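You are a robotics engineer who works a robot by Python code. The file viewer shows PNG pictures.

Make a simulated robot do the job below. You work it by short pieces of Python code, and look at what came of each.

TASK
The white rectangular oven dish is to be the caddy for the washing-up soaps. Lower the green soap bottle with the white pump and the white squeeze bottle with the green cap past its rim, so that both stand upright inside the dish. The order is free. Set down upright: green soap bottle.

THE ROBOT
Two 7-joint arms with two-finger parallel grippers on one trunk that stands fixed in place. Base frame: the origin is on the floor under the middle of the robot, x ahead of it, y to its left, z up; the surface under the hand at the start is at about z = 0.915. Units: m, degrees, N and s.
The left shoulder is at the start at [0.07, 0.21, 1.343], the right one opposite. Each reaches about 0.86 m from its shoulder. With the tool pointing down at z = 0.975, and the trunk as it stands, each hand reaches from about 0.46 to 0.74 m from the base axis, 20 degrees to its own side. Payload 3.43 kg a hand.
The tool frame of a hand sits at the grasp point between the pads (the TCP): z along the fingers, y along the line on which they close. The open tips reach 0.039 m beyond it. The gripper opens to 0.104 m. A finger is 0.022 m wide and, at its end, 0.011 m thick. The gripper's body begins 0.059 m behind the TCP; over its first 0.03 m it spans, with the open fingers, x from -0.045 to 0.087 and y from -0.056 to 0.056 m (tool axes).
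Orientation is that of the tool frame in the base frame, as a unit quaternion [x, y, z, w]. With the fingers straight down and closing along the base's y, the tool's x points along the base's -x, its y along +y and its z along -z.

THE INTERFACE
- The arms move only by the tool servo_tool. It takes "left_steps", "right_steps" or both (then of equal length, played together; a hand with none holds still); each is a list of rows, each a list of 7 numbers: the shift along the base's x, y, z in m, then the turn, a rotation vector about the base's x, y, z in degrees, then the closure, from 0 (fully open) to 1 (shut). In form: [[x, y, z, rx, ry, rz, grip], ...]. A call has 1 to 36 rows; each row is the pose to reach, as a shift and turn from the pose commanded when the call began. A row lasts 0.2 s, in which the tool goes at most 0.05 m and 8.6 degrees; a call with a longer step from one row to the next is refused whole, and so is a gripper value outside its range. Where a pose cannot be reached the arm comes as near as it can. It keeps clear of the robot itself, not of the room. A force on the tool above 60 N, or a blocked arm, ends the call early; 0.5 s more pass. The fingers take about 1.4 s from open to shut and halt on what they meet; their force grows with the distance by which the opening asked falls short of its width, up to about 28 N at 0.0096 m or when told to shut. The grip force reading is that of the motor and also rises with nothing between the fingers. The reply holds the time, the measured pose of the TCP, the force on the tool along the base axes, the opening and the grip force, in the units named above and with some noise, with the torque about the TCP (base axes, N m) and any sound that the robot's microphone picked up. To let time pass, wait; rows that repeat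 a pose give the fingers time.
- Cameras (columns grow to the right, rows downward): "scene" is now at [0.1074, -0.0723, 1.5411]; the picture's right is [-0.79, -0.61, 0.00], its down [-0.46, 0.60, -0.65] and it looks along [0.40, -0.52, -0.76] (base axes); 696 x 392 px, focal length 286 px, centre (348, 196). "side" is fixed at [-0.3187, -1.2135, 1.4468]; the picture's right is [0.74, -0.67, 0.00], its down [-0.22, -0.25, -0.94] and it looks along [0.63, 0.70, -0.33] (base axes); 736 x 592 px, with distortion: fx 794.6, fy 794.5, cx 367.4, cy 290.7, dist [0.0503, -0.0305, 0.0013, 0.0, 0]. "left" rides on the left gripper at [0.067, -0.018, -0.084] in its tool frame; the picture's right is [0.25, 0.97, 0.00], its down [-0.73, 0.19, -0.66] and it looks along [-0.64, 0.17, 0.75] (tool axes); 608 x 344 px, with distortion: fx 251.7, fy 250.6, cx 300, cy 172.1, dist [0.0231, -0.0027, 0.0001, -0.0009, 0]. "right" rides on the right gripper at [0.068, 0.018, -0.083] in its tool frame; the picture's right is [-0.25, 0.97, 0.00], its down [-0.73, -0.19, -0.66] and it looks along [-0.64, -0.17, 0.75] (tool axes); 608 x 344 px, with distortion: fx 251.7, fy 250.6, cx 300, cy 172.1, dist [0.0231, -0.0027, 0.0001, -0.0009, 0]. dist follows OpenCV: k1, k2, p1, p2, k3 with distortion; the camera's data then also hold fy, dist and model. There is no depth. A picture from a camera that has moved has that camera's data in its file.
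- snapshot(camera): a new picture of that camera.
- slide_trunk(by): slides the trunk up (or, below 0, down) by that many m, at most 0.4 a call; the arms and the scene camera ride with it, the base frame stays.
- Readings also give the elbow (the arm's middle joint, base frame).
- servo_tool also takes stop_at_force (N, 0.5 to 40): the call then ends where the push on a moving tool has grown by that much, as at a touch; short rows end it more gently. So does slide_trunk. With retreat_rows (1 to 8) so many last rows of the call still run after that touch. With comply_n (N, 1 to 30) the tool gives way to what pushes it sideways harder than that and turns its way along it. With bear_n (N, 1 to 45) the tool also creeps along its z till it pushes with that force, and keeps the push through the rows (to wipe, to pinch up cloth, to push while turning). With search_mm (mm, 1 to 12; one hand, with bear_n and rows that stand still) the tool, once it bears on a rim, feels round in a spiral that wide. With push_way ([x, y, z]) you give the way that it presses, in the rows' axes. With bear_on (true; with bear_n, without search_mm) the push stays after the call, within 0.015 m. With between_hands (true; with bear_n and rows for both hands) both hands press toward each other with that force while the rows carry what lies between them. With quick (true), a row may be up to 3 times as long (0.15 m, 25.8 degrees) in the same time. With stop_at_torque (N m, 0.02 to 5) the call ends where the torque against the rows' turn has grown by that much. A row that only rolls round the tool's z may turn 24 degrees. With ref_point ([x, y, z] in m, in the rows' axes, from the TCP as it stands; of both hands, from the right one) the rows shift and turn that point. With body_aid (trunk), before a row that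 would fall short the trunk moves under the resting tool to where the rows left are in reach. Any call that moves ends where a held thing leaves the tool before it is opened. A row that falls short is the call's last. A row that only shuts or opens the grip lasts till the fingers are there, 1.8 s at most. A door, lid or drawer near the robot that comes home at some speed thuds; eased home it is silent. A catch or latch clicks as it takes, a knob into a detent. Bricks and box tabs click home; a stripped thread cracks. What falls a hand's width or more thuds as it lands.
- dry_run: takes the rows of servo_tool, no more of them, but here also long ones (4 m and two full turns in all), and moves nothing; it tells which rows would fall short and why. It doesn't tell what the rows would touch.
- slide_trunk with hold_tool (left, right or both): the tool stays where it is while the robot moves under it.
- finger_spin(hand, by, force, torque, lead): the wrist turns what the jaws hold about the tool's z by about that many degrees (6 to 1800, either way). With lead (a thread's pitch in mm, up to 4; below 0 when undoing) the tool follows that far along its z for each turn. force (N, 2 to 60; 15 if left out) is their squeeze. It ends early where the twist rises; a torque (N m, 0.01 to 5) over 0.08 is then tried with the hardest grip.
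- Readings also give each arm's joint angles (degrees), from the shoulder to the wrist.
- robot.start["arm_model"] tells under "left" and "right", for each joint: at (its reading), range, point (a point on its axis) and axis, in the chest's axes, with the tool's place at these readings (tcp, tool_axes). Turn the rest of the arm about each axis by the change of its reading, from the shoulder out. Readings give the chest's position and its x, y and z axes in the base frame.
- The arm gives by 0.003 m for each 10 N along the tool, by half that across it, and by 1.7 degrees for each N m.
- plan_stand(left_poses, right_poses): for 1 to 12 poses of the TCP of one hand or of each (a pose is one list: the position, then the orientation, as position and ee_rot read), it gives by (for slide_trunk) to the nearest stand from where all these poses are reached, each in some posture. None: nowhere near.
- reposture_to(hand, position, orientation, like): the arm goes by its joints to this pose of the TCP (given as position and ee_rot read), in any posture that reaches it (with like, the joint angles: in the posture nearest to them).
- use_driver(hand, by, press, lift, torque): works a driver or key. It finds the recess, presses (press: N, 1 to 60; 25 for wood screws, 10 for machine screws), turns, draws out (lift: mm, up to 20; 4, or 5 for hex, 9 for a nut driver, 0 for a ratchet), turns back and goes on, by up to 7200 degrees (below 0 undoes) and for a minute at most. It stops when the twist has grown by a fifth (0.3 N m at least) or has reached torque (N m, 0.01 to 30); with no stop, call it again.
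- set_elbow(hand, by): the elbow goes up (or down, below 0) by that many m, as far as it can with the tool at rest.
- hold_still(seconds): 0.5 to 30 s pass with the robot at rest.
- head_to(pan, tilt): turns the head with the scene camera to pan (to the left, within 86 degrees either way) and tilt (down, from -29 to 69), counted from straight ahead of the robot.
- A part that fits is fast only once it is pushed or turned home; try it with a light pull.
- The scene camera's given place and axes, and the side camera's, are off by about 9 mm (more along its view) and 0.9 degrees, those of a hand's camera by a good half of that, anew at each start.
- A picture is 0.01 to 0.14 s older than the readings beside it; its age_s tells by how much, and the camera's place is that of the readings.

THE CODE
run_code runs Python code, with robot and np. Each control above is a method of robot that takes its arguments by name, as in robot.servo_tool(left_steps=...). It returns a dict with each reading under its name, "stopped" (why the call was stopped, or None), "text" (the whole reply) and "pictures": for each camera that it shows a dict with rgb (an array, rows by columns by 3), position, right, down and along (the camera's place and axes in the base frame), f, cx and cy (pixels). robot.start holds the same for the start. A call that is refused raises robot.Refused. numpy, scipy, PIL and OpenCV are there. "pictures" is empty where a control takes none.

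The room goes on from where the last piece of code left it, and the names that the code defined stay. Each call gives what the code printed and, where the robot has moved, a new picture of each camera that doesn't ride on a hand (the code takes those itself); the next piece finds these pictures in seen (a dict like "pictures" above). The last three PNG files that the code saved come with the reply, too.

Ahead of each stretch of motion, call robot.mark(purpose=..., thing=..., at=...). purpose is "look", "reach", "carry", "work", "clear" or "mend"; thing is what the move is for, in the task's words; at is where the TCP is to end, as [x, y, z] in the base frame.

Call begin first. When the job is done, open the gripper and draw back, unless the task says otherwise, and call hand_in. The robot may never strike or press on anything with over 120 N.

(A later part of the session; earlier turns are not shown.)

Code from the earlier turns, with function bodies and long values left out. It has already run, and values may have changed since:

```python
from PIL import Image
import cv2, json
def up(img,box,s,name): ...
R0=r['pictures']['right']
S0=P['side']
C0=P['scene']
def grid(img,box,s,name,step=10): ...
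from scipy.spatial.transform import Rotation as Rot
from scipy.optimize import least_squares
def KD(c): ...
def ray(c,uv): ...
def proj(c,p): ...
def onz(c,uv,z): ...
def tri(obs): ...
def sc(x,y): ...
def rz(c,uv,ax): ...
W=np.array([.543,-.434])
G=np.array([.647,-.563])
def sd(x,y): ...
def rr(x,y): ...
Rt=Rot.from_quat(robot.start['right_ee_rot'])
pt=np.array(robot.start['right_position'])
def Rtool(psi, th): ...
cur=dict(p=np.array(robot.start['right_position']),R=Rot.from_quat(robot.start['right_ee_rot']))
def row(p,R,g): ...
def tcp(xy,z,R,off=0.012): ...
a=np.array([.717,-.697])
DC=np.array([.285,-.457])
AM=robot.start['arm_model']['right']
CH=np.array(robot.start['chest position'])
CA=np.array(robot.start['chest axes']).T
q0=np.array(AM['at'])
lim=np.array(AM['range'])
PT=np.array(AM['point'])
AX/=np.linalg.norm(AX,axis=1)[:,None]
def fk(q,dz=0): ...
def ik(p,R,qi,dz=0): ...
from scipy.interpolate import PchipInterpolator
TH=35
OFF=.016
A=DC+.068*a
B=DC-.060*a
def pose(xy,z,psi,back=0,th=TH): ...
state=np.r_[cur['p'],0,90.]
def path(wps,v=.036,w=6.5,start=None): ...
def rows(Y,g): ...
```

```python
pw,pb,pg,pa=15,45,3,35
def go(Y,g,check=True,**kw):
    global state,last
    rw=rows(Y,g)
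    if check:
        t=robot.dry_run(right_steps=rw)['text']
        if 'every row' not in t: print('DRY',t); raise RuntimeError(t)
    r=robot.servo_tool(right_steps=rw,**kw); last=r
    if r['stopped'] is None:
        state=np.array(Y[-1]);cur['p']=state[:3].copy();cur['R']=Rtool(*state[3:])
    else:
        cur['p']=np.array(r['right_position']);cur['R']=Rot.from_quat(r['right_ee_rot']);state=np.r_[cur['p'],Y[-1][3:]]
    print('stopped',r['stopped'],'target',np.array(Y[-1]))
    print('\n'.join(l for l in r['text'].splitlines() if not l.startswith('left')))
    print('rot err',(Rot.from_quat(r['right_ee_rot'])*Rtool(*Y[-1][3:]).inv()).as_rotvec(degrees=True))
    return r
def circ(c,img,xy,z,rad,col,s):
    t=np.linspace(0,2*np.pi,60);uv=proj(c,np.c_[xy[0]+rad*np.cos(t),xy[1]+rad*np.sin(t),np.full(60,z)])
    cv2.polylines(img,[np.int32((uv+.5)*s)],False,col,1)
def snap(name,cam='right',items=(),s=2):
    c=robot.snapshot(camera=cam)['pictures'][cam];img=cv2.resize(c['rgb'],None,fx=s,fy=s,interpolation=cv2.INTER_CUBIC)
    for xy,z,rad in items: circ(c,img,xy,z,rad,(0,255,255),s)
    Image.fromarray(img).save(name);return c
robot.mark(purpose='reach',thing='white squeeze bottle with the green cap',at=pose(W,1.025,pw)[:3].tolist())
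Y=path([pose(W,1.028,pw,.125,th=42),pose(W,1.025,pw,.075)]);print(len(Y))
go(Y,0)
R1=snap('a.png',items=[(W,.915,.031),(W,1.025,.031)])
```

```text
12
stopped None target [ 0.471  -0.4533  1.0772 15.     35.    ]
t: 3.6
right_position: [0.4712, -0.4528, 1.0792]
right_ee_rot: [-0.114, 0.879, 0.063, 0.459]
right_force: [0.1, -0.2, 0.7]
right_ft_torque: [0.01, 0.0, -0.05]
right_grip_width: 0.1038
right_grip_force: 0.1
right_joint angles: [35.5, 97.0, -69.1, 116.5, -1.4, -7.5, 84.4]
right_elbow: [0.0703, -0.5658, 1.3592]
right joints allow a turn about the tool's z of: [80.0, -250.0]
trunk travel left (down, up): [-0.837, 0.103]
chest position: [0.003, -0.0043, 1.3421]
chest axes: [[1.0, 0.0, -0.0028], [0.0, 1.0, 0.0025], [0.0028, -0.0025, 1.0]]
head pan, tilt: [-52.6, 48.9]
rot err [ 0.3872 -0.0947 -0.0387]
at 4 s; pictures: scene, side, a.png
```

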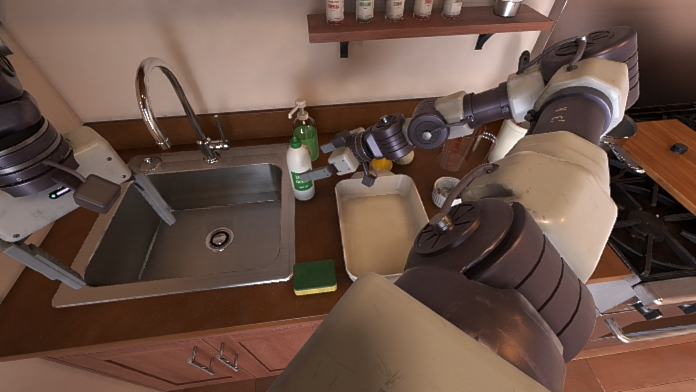

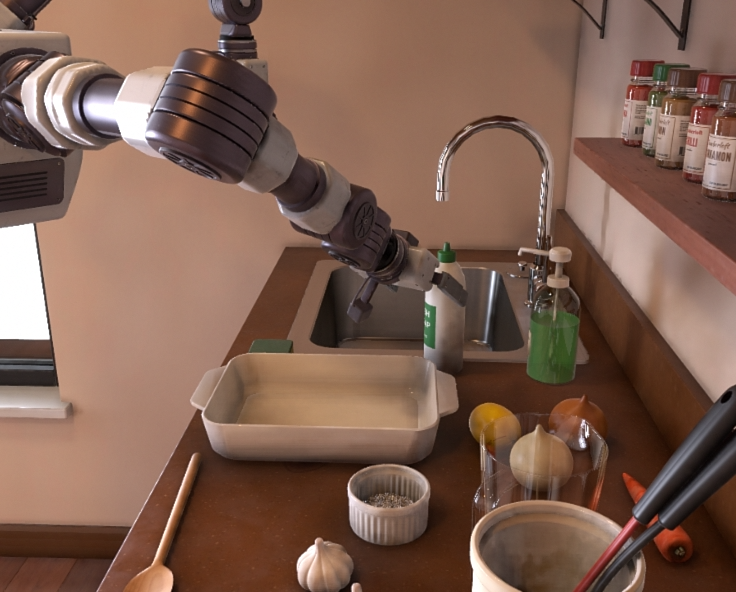

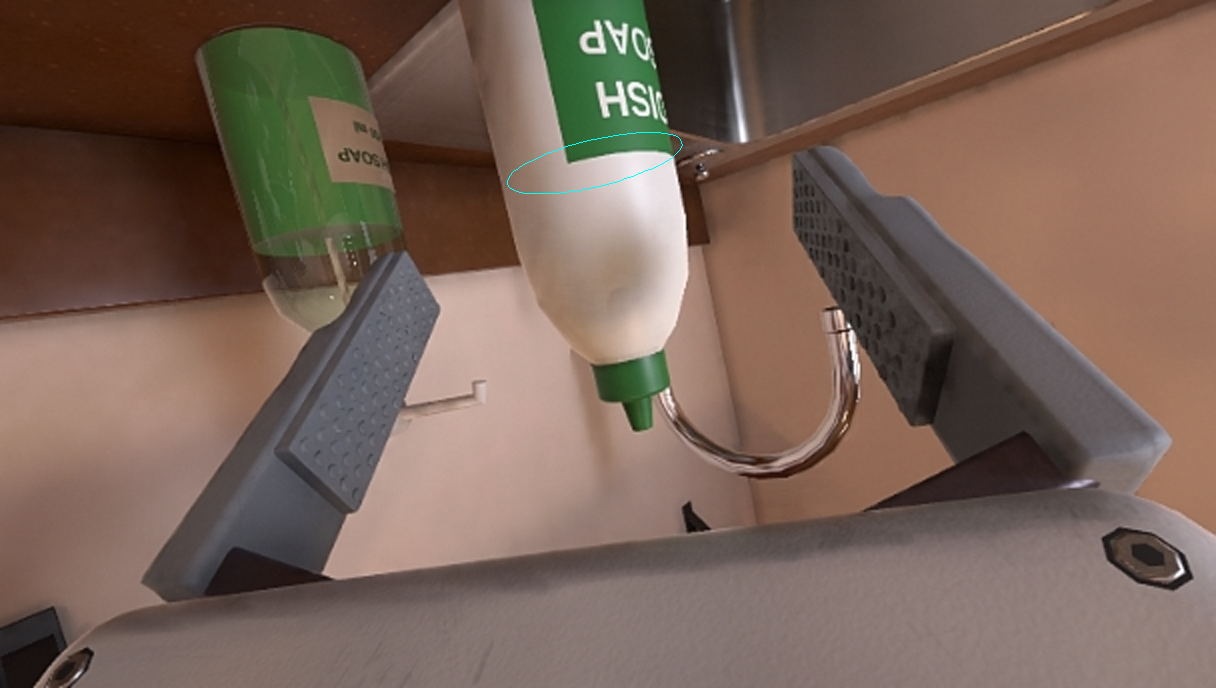

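```python
h=lambda x,y:(x/2-.5,y/2-.5)
print(tri([(R0,(407.5,210)),(R1,h(642,429))]))
print(tri([(R0,(351,245.5)),(R1,h(479,381))]))
# small bundle adjustment: camera mount errors + pad corners
def adj(c,e):
    M=np.stack([c['right'],c['down'],c['along']],1);M2=M@Rot.from_rotvec(e[3:]).as_matrix()
    d=dict(c);d['position']=c['position']+M@e[:3];d['right'],d['down'],d['along']=M2.T;return d
cams={'S0':(S0,0),'C0':(C0,1),'R0':(R0,2),'R1':(R1,2)}
obs=[[('S0',(447,242)),('R0',(407.5,210)),('C0',sc(174,284)),('R1',h(642,429))],
[('S0',(446.3,251)),('R0',(403.5,199.5)),('C0',sc(178,310)),('R1',h(634,393))],
[('S0',(558,277)),('R0',(312.5,242)),('C0',sc(213,168))],
[('S0',(519.5,254.5)),('R0',(351,245.5)),('C0',sc(151,190)),('R1',h(479,381))],
[('S0',(539,425)),('R0',(141,94)),('C0',sc(724,313))],
[('S0',(454,376)),('R0',(286,91)),('C0',sc(481,462))],
[('S0',(441.5,200)),('C0',(166,147)),('R1',h(833,310))]]
pads=[((407,251),(.011,-.052,.039)),((440,310),(-.011,-.052,.039)),((793,153),(.011,.052,.039)),((792,230),(-.011,.052,.039)),((290,452),(.011,-.052,-.029)),((360,505),(-.011,-.052,-.029)),((940,340),(.011,.052,-.029)),((915,425),(-.011,.052,-.029))]
X0=np.concatenate([np.zeros(18)]+[tri([(cams[k][0],uv) for k,uv in o])[0] for o in obs])
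def res(x):
    E=x[:18].reshape(3,6);Q=x[18:].reshape(-1,3);cc={k:adj(c,E[i]) for k,(c,i) in cams.items()};r=[]
    for q,o in zip(Q,obs):
        for k,uv in o:r+=list((proj(cc[k],q)[0]-uv)/.8)
    for uv,p in pads:r+=list((proj(cc['R0'],Rt.apply(p)+pt)[0]-h(*uv))/3)
    r+=list((E/np.array([[.006]*3+[.01]*3]*2+[[.003]*3+[.006]*3])).ravel());return np.array(r)
s=least_squares(res,X0,x_scale=.01);E=s.x[:18].reshape(3,6);print(E,s.x[18:].reshape(-1,3),s.cost)
R1a=adj(R1,E[2])
print([rz(R1a,h(*p),W) for p in [(502,180),(673,145),(461,20),(648,20)]])
print([rz(R1a,h(*p),G) for p in [(196,62),(361,62),(246,230),(400,215)]])
```

```text
(array([ 0.5453, -0.4368,  1.1213]), [array([-0., -0.]), array([ 0., -0.])])
(array([ 0.6346, -0.5051,  1.0994]), [array([0.5, 0. ]), array([-0.6,  0. ])])
[[ 0.002  -0.0007  0.0018  0.0007  0.0031 -0.0022]
 [ 0.0009 -0.0039  0.0018 -0.002  -0.0032  0.0066]
 [ 0.0006  0.0002  0.0004 -0.0025  0.0014  0.0002]] [[ 0.5457 -0.4361  1.1223]
 [ 0.5448 -0.4361  1.108 ]
 [ 0.6511 -0.5644  1.0754]
 [ 0.6348 -0.5042  1.1005]
 [ 0.3949 -0.7282  0.9885]
 [ 0.4442 -0.5497  0.9728]
 [ 0.7538 -0.2315  1.1216]] 6.641612585618753
[(0.0316, 1.0245), (-0.0285, 1.0259), (0.0327, 0.9718), (-0.0284, 0.9852)]
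[(0.0338, 0.923), (-0.0379, 0.9224), (0.0338, 1.0023), (-0.0374, 1.0035)]
at 4 s; pictures: none, as the robot has not moved
```

```python
W=np.array([.545,-.4356]);G=np.array([.651,-.5638]);DC=np.array([.286,-.458]);A=DC+.068*a;B=DC-.060*a
Y=path([pose(W,1.025,pw)],v=.025);n=len(Y)
go(np.vstack([Y,Y[-1],Y[-1]]),[0]*n+[.485,.485])
R2=snap('a.png')
```

```text
stopped None target [ 0.5323 -0.439   1.0342 15.     35.    ]
t: 7.3
right_position: [0.5313, -0.4395, 1.0354]
right_ee_rot: [-0.115, 0.879, 0.062, 0.458]
right_force: [0.5, -0.6, -0.7]
right_mean force: [-0.31, 0.03, 0.05]
right_ft_torque: [-0.01, 0.05, -0.01]
right_grip_width: 0.056
right_grip_force: 6.2
right_joint angles: [37.1, 83.8, -65.9, 105.8, -7.3, -9.3, 81.5]
right_elbow: [0.1185, -0.5592, 1.2955]
right joints allow a turn about the tool's z of: [90.0, -250.0]
trunk travel left (down, up): [-0.837, 0.103]
chest position: [0.004, -0.0046, 1.342]
chest axes: [[1.0, 0.0, -0.0035], [0.0, 1.0, 0.0028], [0.0035, -0.0028, 1.0]]
head pan, tilt: [-52.6, 48.9]
rot err [ 0.2208 -0.0142  0.0165]
at 7 s; pictures: scene, side, a.png
```

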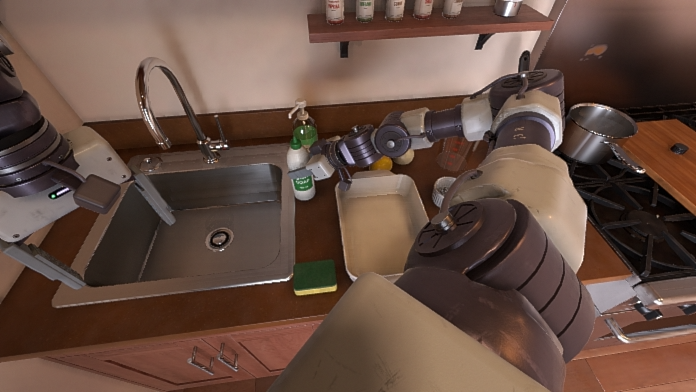

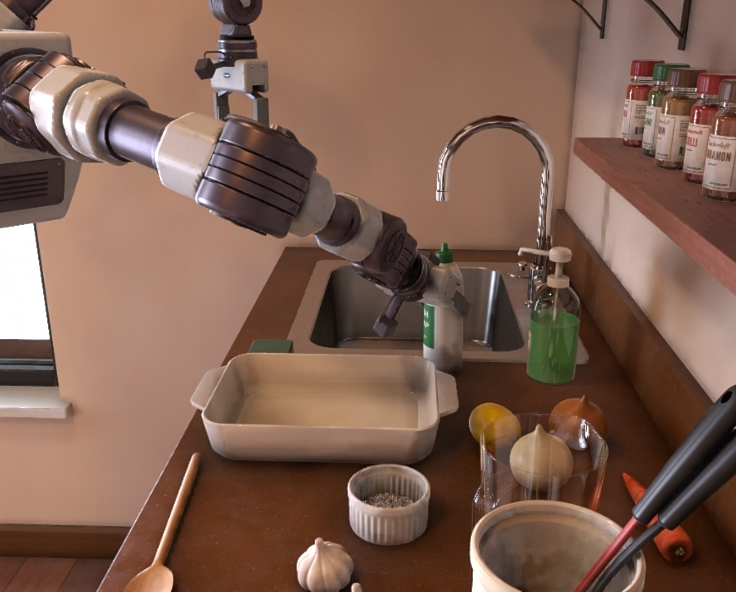

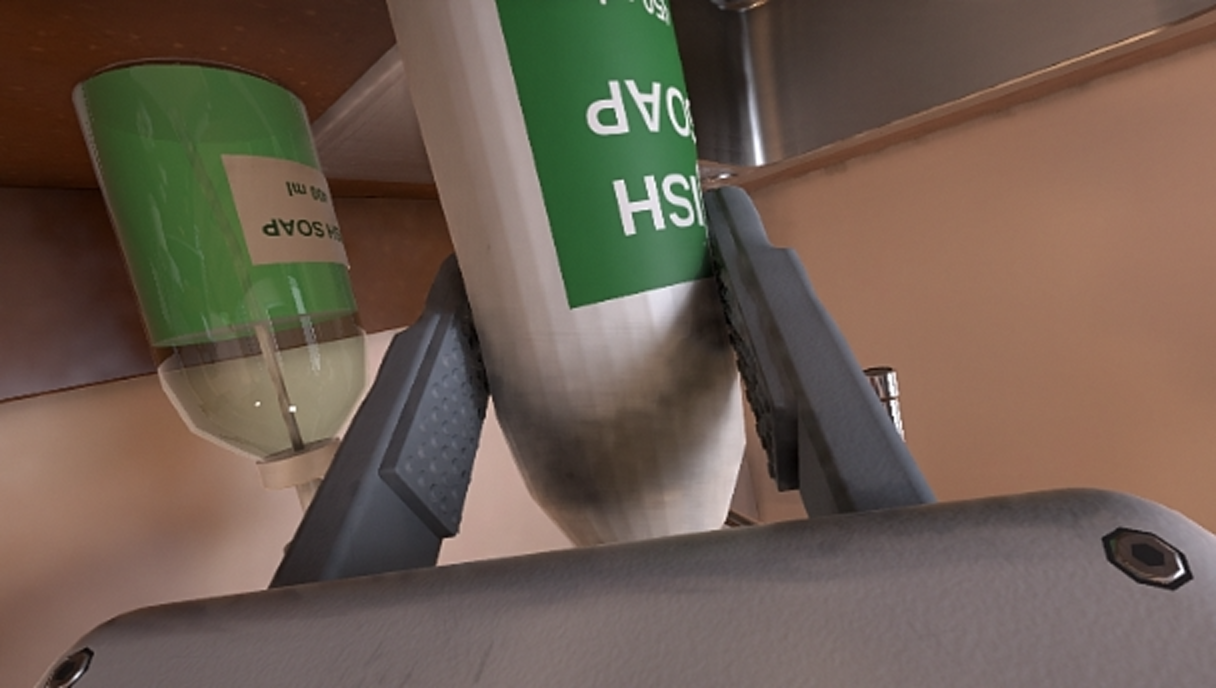

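```python
gw=.535
robot.mark(purpose='carry',thing='white squeeze bottle with the green cap',at=pose(B,1.031,pb)[:3].tolist())
d=(B-W)/np.linalg.norm(B-W)
Y=path([pose(W+.004*d,1.07,pw),pose(W+.05*d,1.115,pw+4),pose(B-.03*d,1.112,pb-3),pose(B,1.08,pb),pose(B,1.05,pb)],v=.032)
Y=np.vstack([state,state,Y]);print(len(Y))
go(Y,gw)
R3=snap('a.png')
S1=robot.snapshot(camera='side')['pictures']['side'];grid(S1['rgb'],(150,220,480,480),3,'b.png',20)
```

```text
17
stopped None target [ 0.2337 -0.4254  1.0592 45.     35.    ]
t: 12.3
right_position: [0.233, -0.4239, 1.0609]
right_ee_rot: [-0.338, 0.82, 0.178, 0.426]
right_force: [-0.2, 0.2, -4.4]
right_ft_torque: [-0.05, 0.03, 0.02]
right_grip_width: 0.0528
right_grip_force: 12.7
right_joint angles: [38.5, 116.6, -107.4, 122.6, 15.6, 31.2, 48.8]
right_elbow: [-0.0202, -0.5418, 1.4403]
right joints allow a turn about the tool's z of: [120.0, -220.0]
trunk travel left (down, up): [-0.837, 0.103]
chest position: [0.0022, -0.0031, 1.3437]
chest axes: [[1.0, 0.0, -0.0022], [0.0, 1.0, 0.0028], [0.0022, -0.0028, 1.0]]
head pan, tilt: [-52.6, 48.9]
rot err [ 0.1587  0.1609 -0.0799]
at 12 s; pictures: scene, side, a.png, b.png
```

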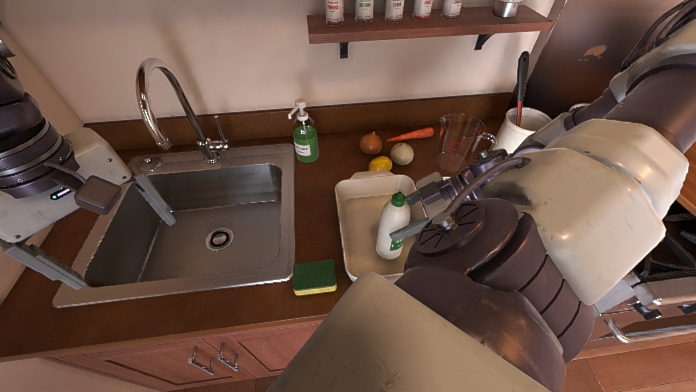

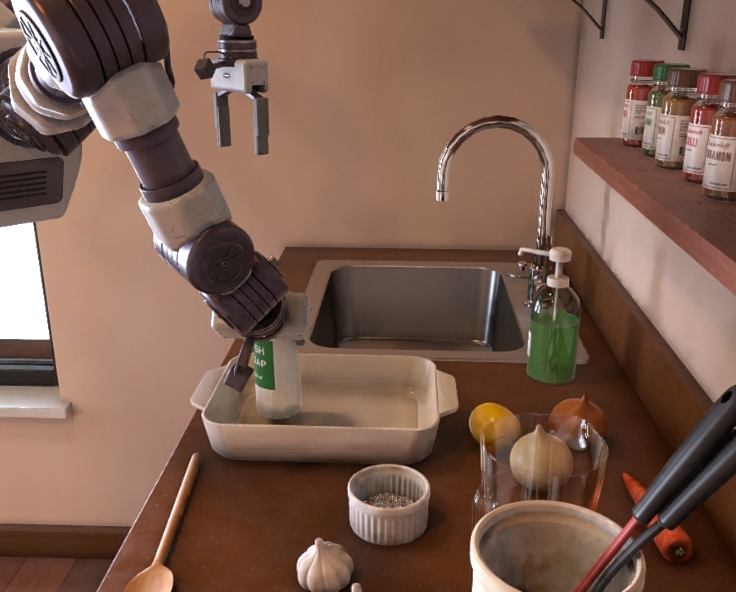

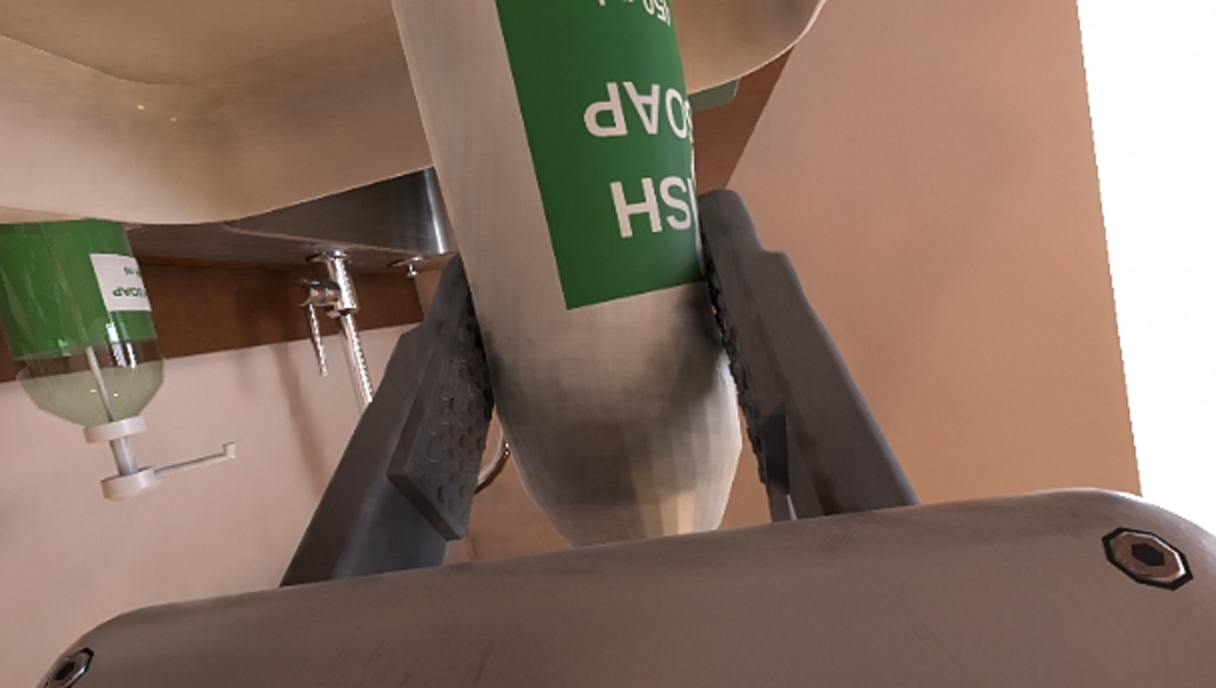

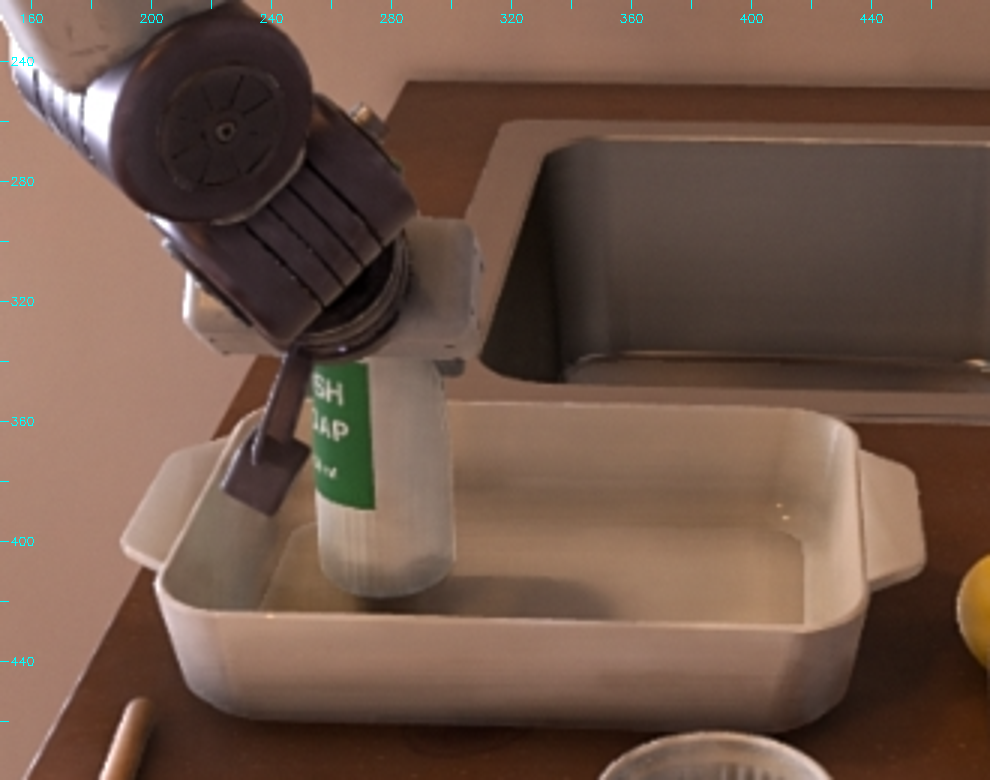

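```python
Y=np.array([pose(B,z,pb) for z in [1.045,1.04,1.036,1.033,1.031,1.029,1.027,1.025,1.023]])
go(Y,gw,stop_at_force=4)
R4=snap('a.png')
```

```text
stopped stopped in row 9 (right hand): the force on the tool changed by as much as was asked; the commanded pose now lies on the row's line, as far along as the tool got target [ 0.2337 -0.4254  1.0322 45.     35.    ]
t: 14.6
right_position: [0.2324, -0.4229, 1.0397]
right_ee_rot: [-0.339, 0.82, 0.179, 0.426]
right_force: [0.1, 0.9, -1.8]
right_ft_torque: [0.0, 0.03, 0.0]
right_grip_width: 0.0524
right_grip_force: 12.7
right_joint angles: [39.1, 113.3, -110.5, 120.4, 17.8, 30.5, 47.8]
right_elbow: [-0.0114, -0.5477, 1.4243]
right joints allow a turn about the tool's z of: [120.0, -220.0]
trunk travel left (down, up): [-0.839, 0.101]
chest position: [0.0023, -0.0029, 1.3437]
chest axes: [[1.0, 0.0, -0.0023], [0.0, 1.0, 0.0027], [0.0023, -0.0027, 1.0]]
head pan, tilt: [-52.6, 48.9]
stopped in row 9 (right hand): the force on the tool changed by as much as was asked; the commanded pose now lies on the row's line, as far along as the tool got
rot err [0.2036 0.1795 0.0629]
at 15 s; pictures: scene, side, a.png
```

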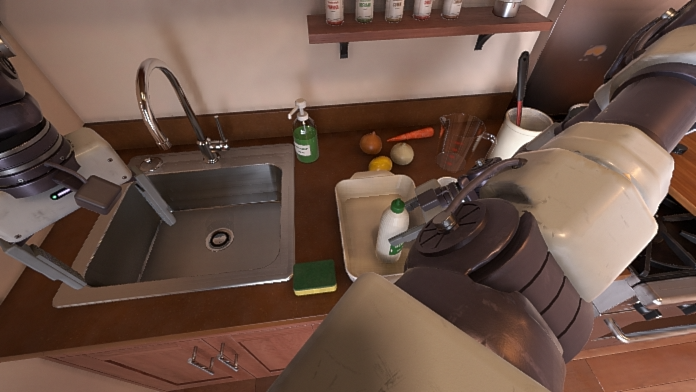

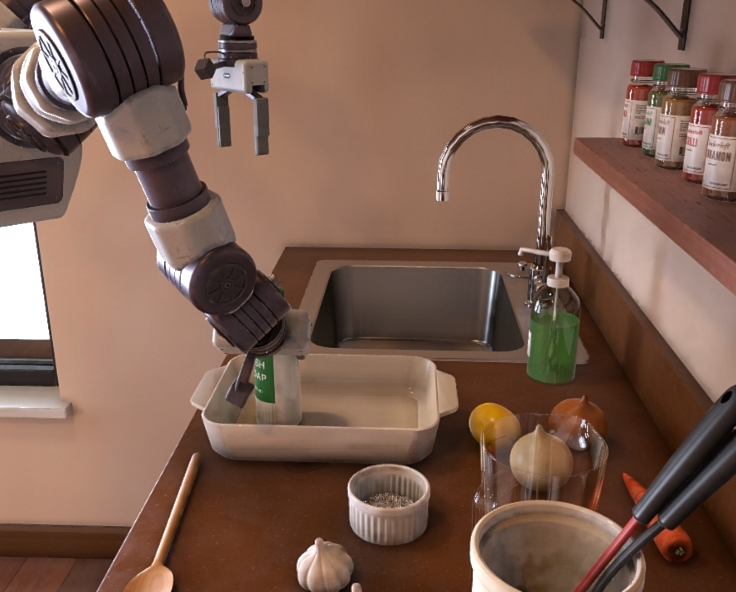

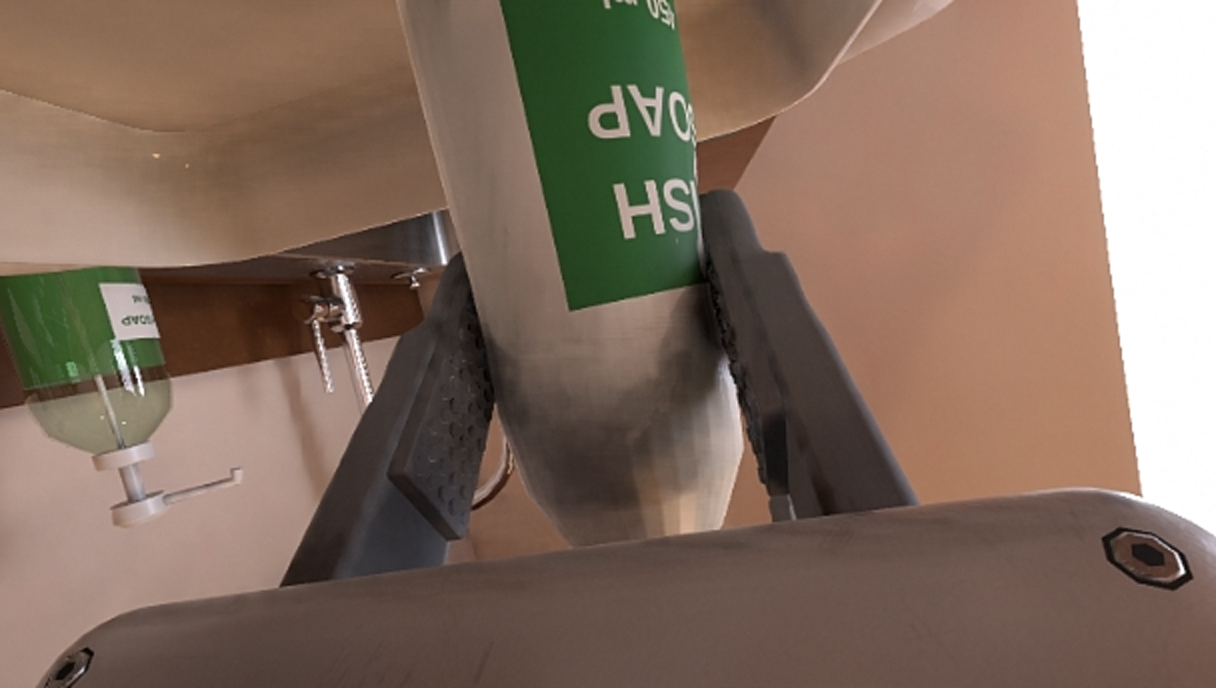

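```python
state=np.array([.2337,-.4254,1.039,pb,TH]);cur['p']=state[:3].copy();cur['R']=Rtool(pb,TH)
def box(xr,yr,zr,n=5): return np.stack(np.meshgrid(*[np.linspace(*r,n) for r in (xr,yr,zr)]),-1).reshape(-1,3)
GP=np.vstack([box((-.011,.011),(s*.052,s*.064),(0,.039)) for s in(-1,1)]+[box((-.011,.011),(s*.052,s*.07),(-.059,.015)) for s in(-1,1)]+[box((-.045,.04),(-.06,.06),(-.11,-.059),9),box((.06,.1),(0,.04),(-.115,-.07))])
def clear(Y,xy,prof):
    out=[]
    for y in Y:
        p=Rtool(*y[3:]).apply(GP)+y[:3];rad=np.interp(p[:,2],*prof);dh=np.linalg.norm(p[:,:2]-xy,axis=1)-rad
        out.append(np.min(np.hypot(np.maximum(dh,0),np.maximum(p[:,2]-prof[0][-1],0))))
    return np.round(out,3)
WP=([.92,1.055,1.072,1.097,1.112,1.113,1.127],[.031,.031,.0285,.0145,.0145,.006,.004])
Y1=path([pose(B,1.035,pb,.075)],v=.028)
Y2=path([np.array([.205,-.545,1.10,35,TH]),np.array([.33,-.572,1.105,18,TH]),pose(G,1.005,pg,.13),pose(G,1.005,pg,.08)],start=Y1[-1])
print(clear(Y1,B,WP),clear(Y2,B,WP))
t=robot.dry_run(right_steps=rows(np.vstack([Y1,Y2]),0))['text'];print(t)
if clear(Y2,B,WP).min()>.012 and 'every row' in t:
    robot.mark(purpose='clear',thing='white squeeze bottle with the green cap',at=Y1[-1,:3].tolist())
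    r=go(np.vstack([state,Y1]),0)
    R5=snap('a.png',items=[(B,1.03,.03)])
```

```text
[0.021 0.021 0.024 0.031 0.036] [0.034 0.037 0.048 0.048 0.053 0.073 0.092 0.107 0.113 0.117 0.126 0.142
 0.163 0.175 0.182]
every row is in reach
stopped None target [ 0.1903 -0.4689  1.0872 45.     35.    ]
t: 18.0
right_position: [0.1897, -0.4672, 1.0857]
right_ee_rot: [-0.337, 0.82, 0.179, 0.426]
right_force: [-0.7, 0.5, -0.4]
right_ft_torque: [-0.01, 0.0, 0.0]
right_grip_width: 0.1041
right_grip_force: 0.0
right_joint angles: [37.5, 122.9, -110.4, 116.8, 18.5, 43.7, 49.3]
right_elbow: [-0.0439, -0.5231, 1.4725]
right joints allow a turn about the tool's z of: [130.0, -230.0]
trunk travel left (down, up): [-0.839, 0.101]
chest position: [0.0018, -0.0028, 1.3438]
chest axes: [[1.0, 0.0, -0.0019], [0.0, 1.0, 0.0026], [0.0019, -0.0026, 1.0]]
head pan, tilt: [-52.6, 48.9]
rot err [ 0.3016  0.2201 -0.125 ]
at 18 s; pictures: scene, side, a.png
```

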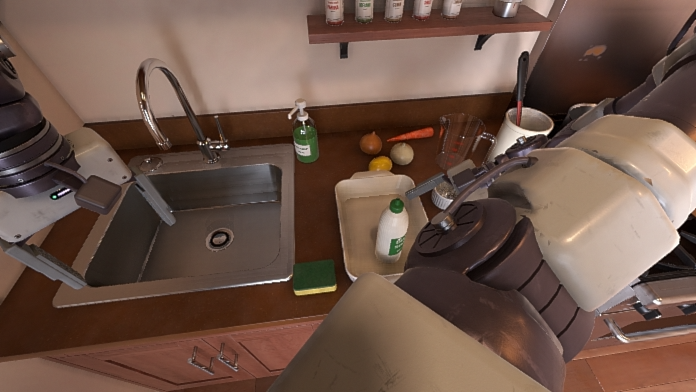

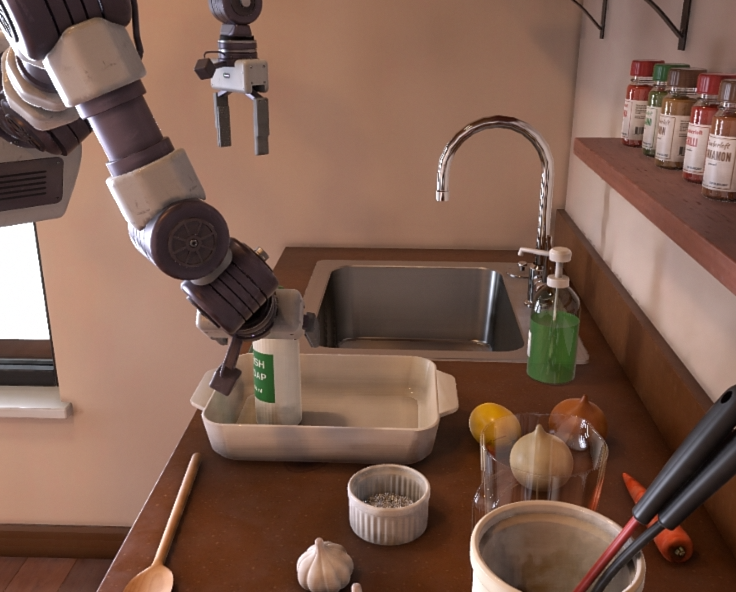

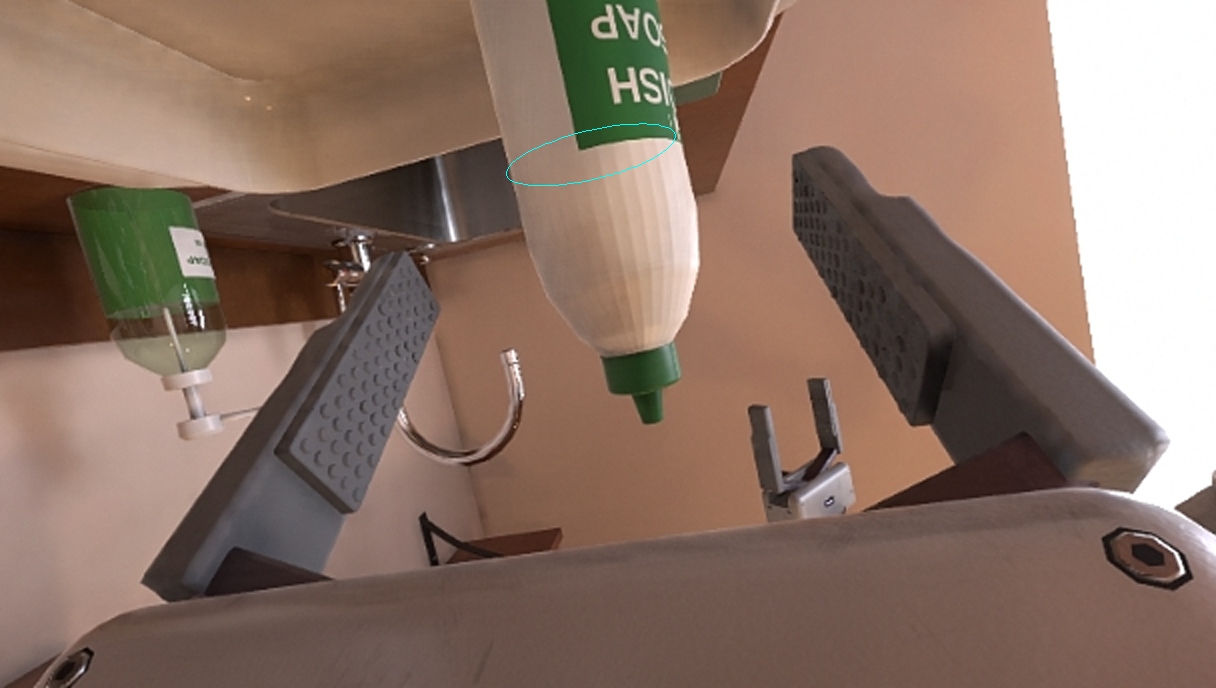

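```python
robot.mark(purpose='reach',thing='green soap bottle with the white pump',at=pose(G,1.005,pg)[:3].tolist())
go(Y2,0)
R6=snap('a.png',items=[(G,.915,.036),(G,1.005,.036),(G,1.075,.016)])
S2=robot.snapshot(camera='side')['pictures']['side'];grid(S2['rgb'],(370,200,610,420),4,'b.png',20)
```

```text
stopped None target [ 0.5725 -0.5679  1.0601  3.     35.    ]
t: 21.5
right_position: [0.5716, -0.5669, 1.0584]
right_ee_rot: [-0.023, 0.885, 0.014, 0.464]
right_force: [0.5, -0.3, -0.6]
right_ft_torque: [0.01, -0.02, 0.0]
right_grip_width: 0.1041
right_grip_force: 0.1
right_joint angles: [51.0, 82.5, -72.8, 85.7, -12.7, -0.8, 86.7]
right_elbow: [0.1341, -0.5563, 1.3025]
right joints allow a turn about the tool's z of: [80.0, -260.0]
trunk travel left (down, up): [-0.839, 0.101]
chest position: [0.0042, -0.0041, 1.3435]
chest axes: [[1.0, 0.0, -0.0032], [0.0, 1.0, 0.0027], [0.0032, -0.0027, 1.0]]
head pan, tilt: [-52.6, 48.9]
rot err [ 0.2148 -0.3299  0.0801]
at 21 s; pictures: scene, side, a.png, b.png
```

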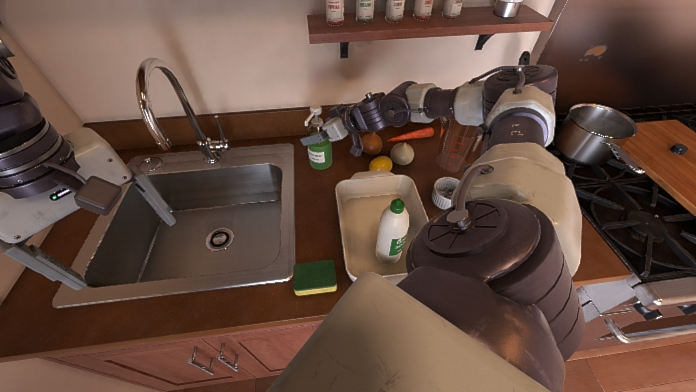

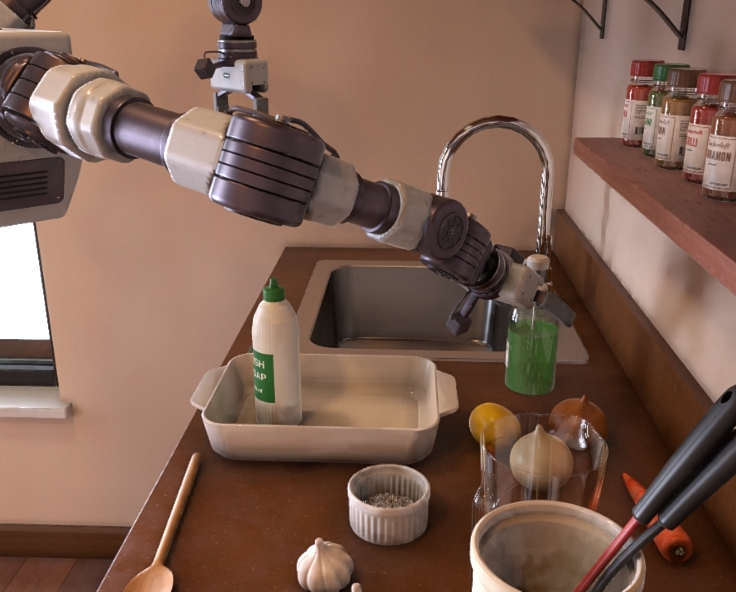

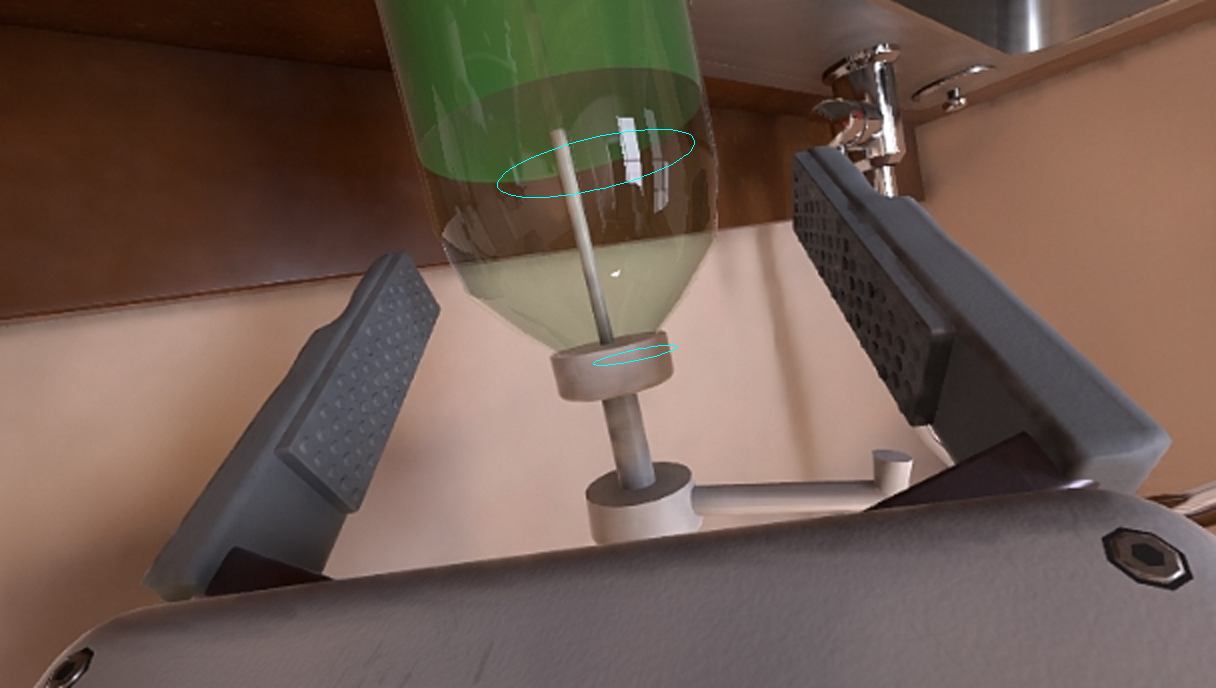

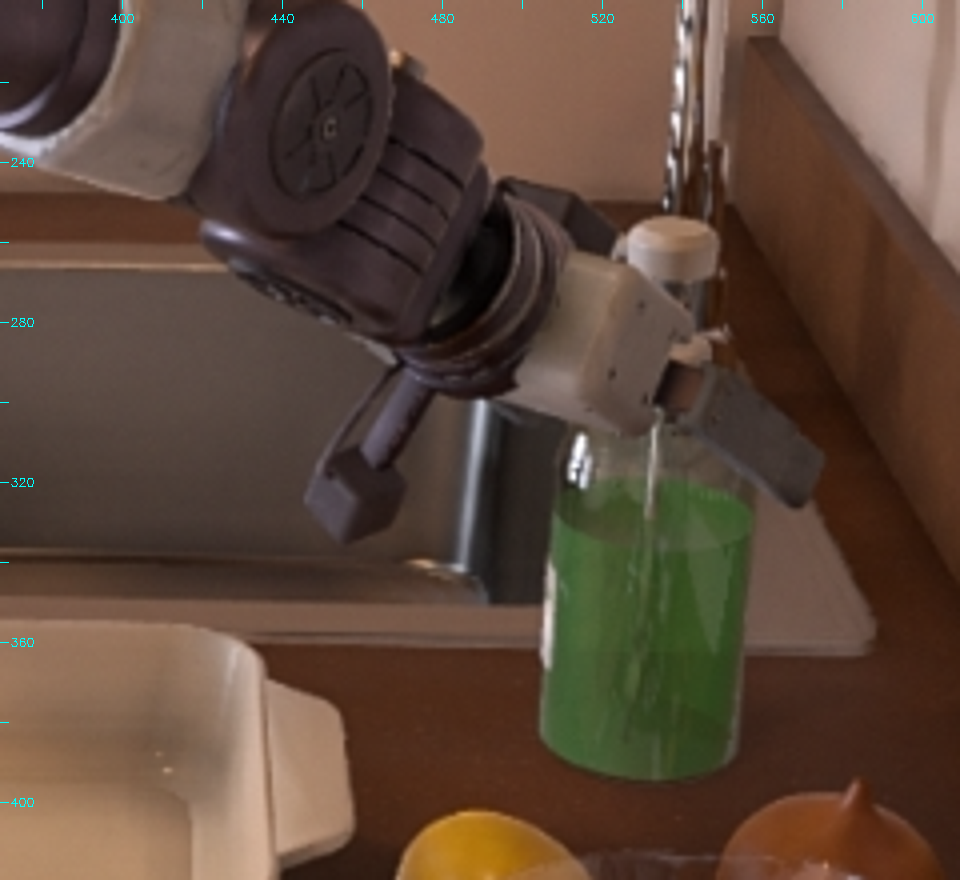

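```python
R6a=adj(R6,E[2]);S2a=adj(S2,E[0])
s2=lambda x,y:(370+x/4-.5,200+y/4-.5)
edges=[(R6a,h(377,10),1),(R6a,h(690,10),-1),(R6a,h(427,180),1),(R6a,h(714,150),-1),(S2a,s2(539,720),-1),(S2a,s2(741,730),1),(S2a,s2(552,510),-1),(S2a,s2(757,520),1)]
def off(c,uv,ax):
    o,d=ray(c,uv);n=np.array([d[1],-d[0]])/np.linalg.norm(d[:2]);return (o[:2]-ax)@n
s=least_squares(lambda x:[off(c,uv,x[:2])-sg*x[2] for c,uv,sg in edges],[.6,-.57,.036]);print(s.x,s.fun)
G=s.x[:2].copy()
print('base',onz(S2a,s2(640,733),.915))
print('spout',onz(R6a,h(893,456),1.100), 'collar',rz(R6a,h(617,385),G),'head underside',rz(R6a,h(638,485),G))
R7=snap('a.png',items=[(G,1.005,.036),(G,1.075,.016)])
print('diff',np.abs(R7['rgb'].astype(int)-R6['rgb']).mean())
C2=robot.snapshot(camera='scene')['pictures']['scene'];grid(C2['rgb'],(280,80,420,190),7,'b.png',10)
```

```text
[ 0.5962 -0.5668  0.0366] [ 0.0005  0.0004 -0.0011  0.0007 -0.0005  0.0007 -0.0007 -0.0001]
base [ 0.6056 -0.5609  0.915 ]
spout [ 0.5774 -0.5076  1.1   ] collar (-0.0001, 1.0759) head underside (-0.0, 1.1045)
diff 3.6944231946144432
at 21 s; pictures: a.png, b.png
```

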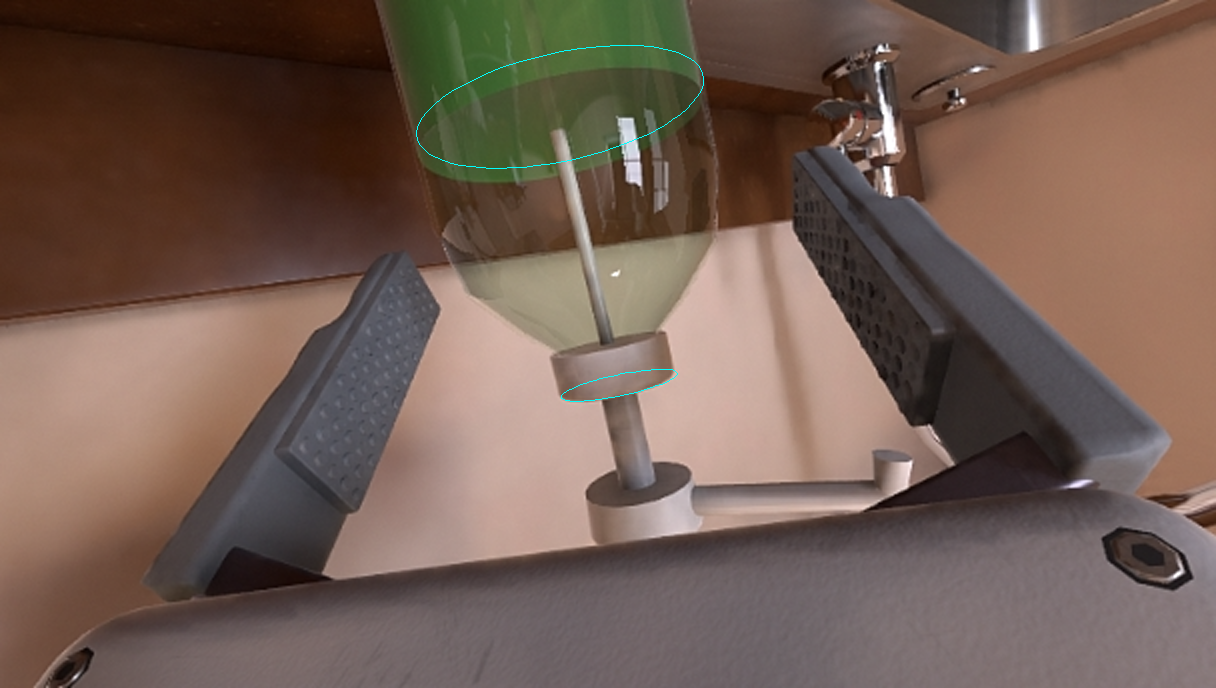

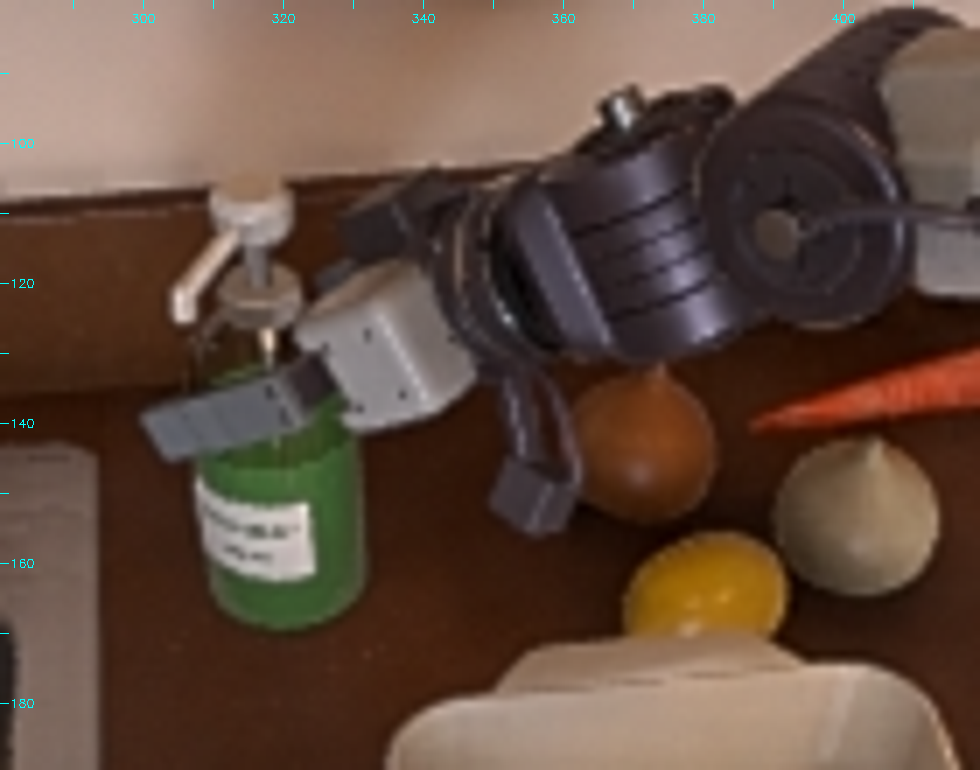

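```python
C2a=adj(C2,E[1]);c2=lambda x,y:(280+x/7-.5,80+y/7-.5)
Rn=Rot.from_quat(last['right_ee_rot']);pn=np.array(last['right_position'])
p,e=tri([(S2a,s2(345,543)),(C2a,c2(540,535))]);print('cam low',p,e,Rn.inv().apply(p-pn),p-pn)
p,e=tri([(S2a,s2(355,494)),(C2a,c2(535,495))]);print('cam mid',p,e,Rn.inv().apply(p-pn),p-pn)
print('gtop',tri([(S2a,s2(673,232)),(C2a,c2(252,192))]))
G=np.array([.597,-.5666])
for th,z in((35,1.005),(36,1.012),(38,1.014)):
    y=pose(G,z,0,th=th);R=Rtool(0,th)
    print(th,z,y,'spout in tool',R.inv().apply(np.array([.575,-.5076,1.099])-y[:3]),'head',R.inv().apply(np.r_[G-[.0165,0],1.103]-y[:3]),'collar',R.inv().apply(np.r_[G-[.0165,0],1.076]-y[:3]),'cam mid',R.apply(Rn.inv().apply(p-pn))+y[:3])
```

```text
cam low [ 0.4439 -0.5504  1.0343] [array([ 0.1, -0.2]), array([0.1, 0.1])] [ 0.0919  0.0233 -0.0904] [-0.1277  0.0165 -0.0241]
cam mid [ 0.4471 -0.5512  1.0516] [array([ 0.2, -0.3]), array([0.1, 0.2])] [ 0.0758  0.0224 -0.0976] [-0.1245  0.0157 -0.0068]
gtop (array([ 0.5944, -0.5665,  1.1178]), [array([-0.1,  0.1]), array([-0. , -0.1])])
35 1.005 [ 0.5839 -0.5666  1.0142  0.     35.    ] spout in tool [-0.0644  0.059  -0.0559] head [-0.0708  0.     -0.0537] collar [-0.0487  0.     -0.0382] cam mid [ 0.4604 -0.5442  1.0081]
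36 1.012 [ 0.5841 -0.5666  1.0214  0.     36.    ] spout in tool [-0.0575  0.059  -0.0529] head [-0.0639  0.     -0.0508] collar [-0.0421  0.     -0.035 ] cam mid [ 0.4605 -0.5442  1.0175]
38 1.014 [ 0.5844 -0.5666  1.0239  0.     38.    ] spout in tool [-0.0534  0.059  -0.0537] head [-0.06    0.     -0.0518] collar [-0.0387  0.     -0.0352] cam mid [ 0.4608 -0.5442  1.0242]
at 21 s; pictures: none, as the robot has not moved
```

```python
G=np.array([.596,-.5668]);zg=1.011;gg=.405
robot.mark(purpose='reach',thing='green soap bottle with the white pump',at=pose(G,zg,pg)[:3].tolist())
Y=path([pose(G,zg,pg)],v=.02);n=len(Y)
go(np.vstack([Y,Y[-1],Y[-1]]),[0]*n+[gg,gg])
R8=snap('a.png',items=[(G,1.009,.036),(G,1.075,.016)])
C3=robot.snapshot(camera='scene')['pictures']['scene'];grid(C3['rgb'],(280,80,420,190),7,'b.png',10)
```

```text
stopped None target [ 0.5829 -0.5675  1.0202  3.     35.    ]
t: 24.7
right_position: [0.5821, -0.5665, 1.0185]
right_ee_rot: [-0.022, 0.886, 0.014, 0.463]
right_force: [0.3, -1.3, -0.2]
right_mean force: [-0.01, -1.02, 0.17]
right_ft_torque: [-0.04, 0.0, -0.05]
right_grip_width: 0.0734
right_grip_force: 27.7
right_joint angles: [47.6, 77.8, -73.7, 79.8, -8.3, 0.5, 85.2]
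right_elbow: [0.1494, -0.5521, 1.2812]
right joints allow a turn about the tool's z of: [90.0, -270.0]
trunk travel left (down, up): [-0.839, 0.101]
chest position: [0.0046, -0.0046, 1.3434]
chest axes: [[1.0, 0.0, -0.0035], [0.0, 1.0, 0.003], [0.0035, -0.003, 1.0]]
head pan, tilt: [-52.6, 48.9]
rot err [ 0.2636 -0.1738 -0.0228]
at 25 s; pictures: scene, side, a.png, b.png
```

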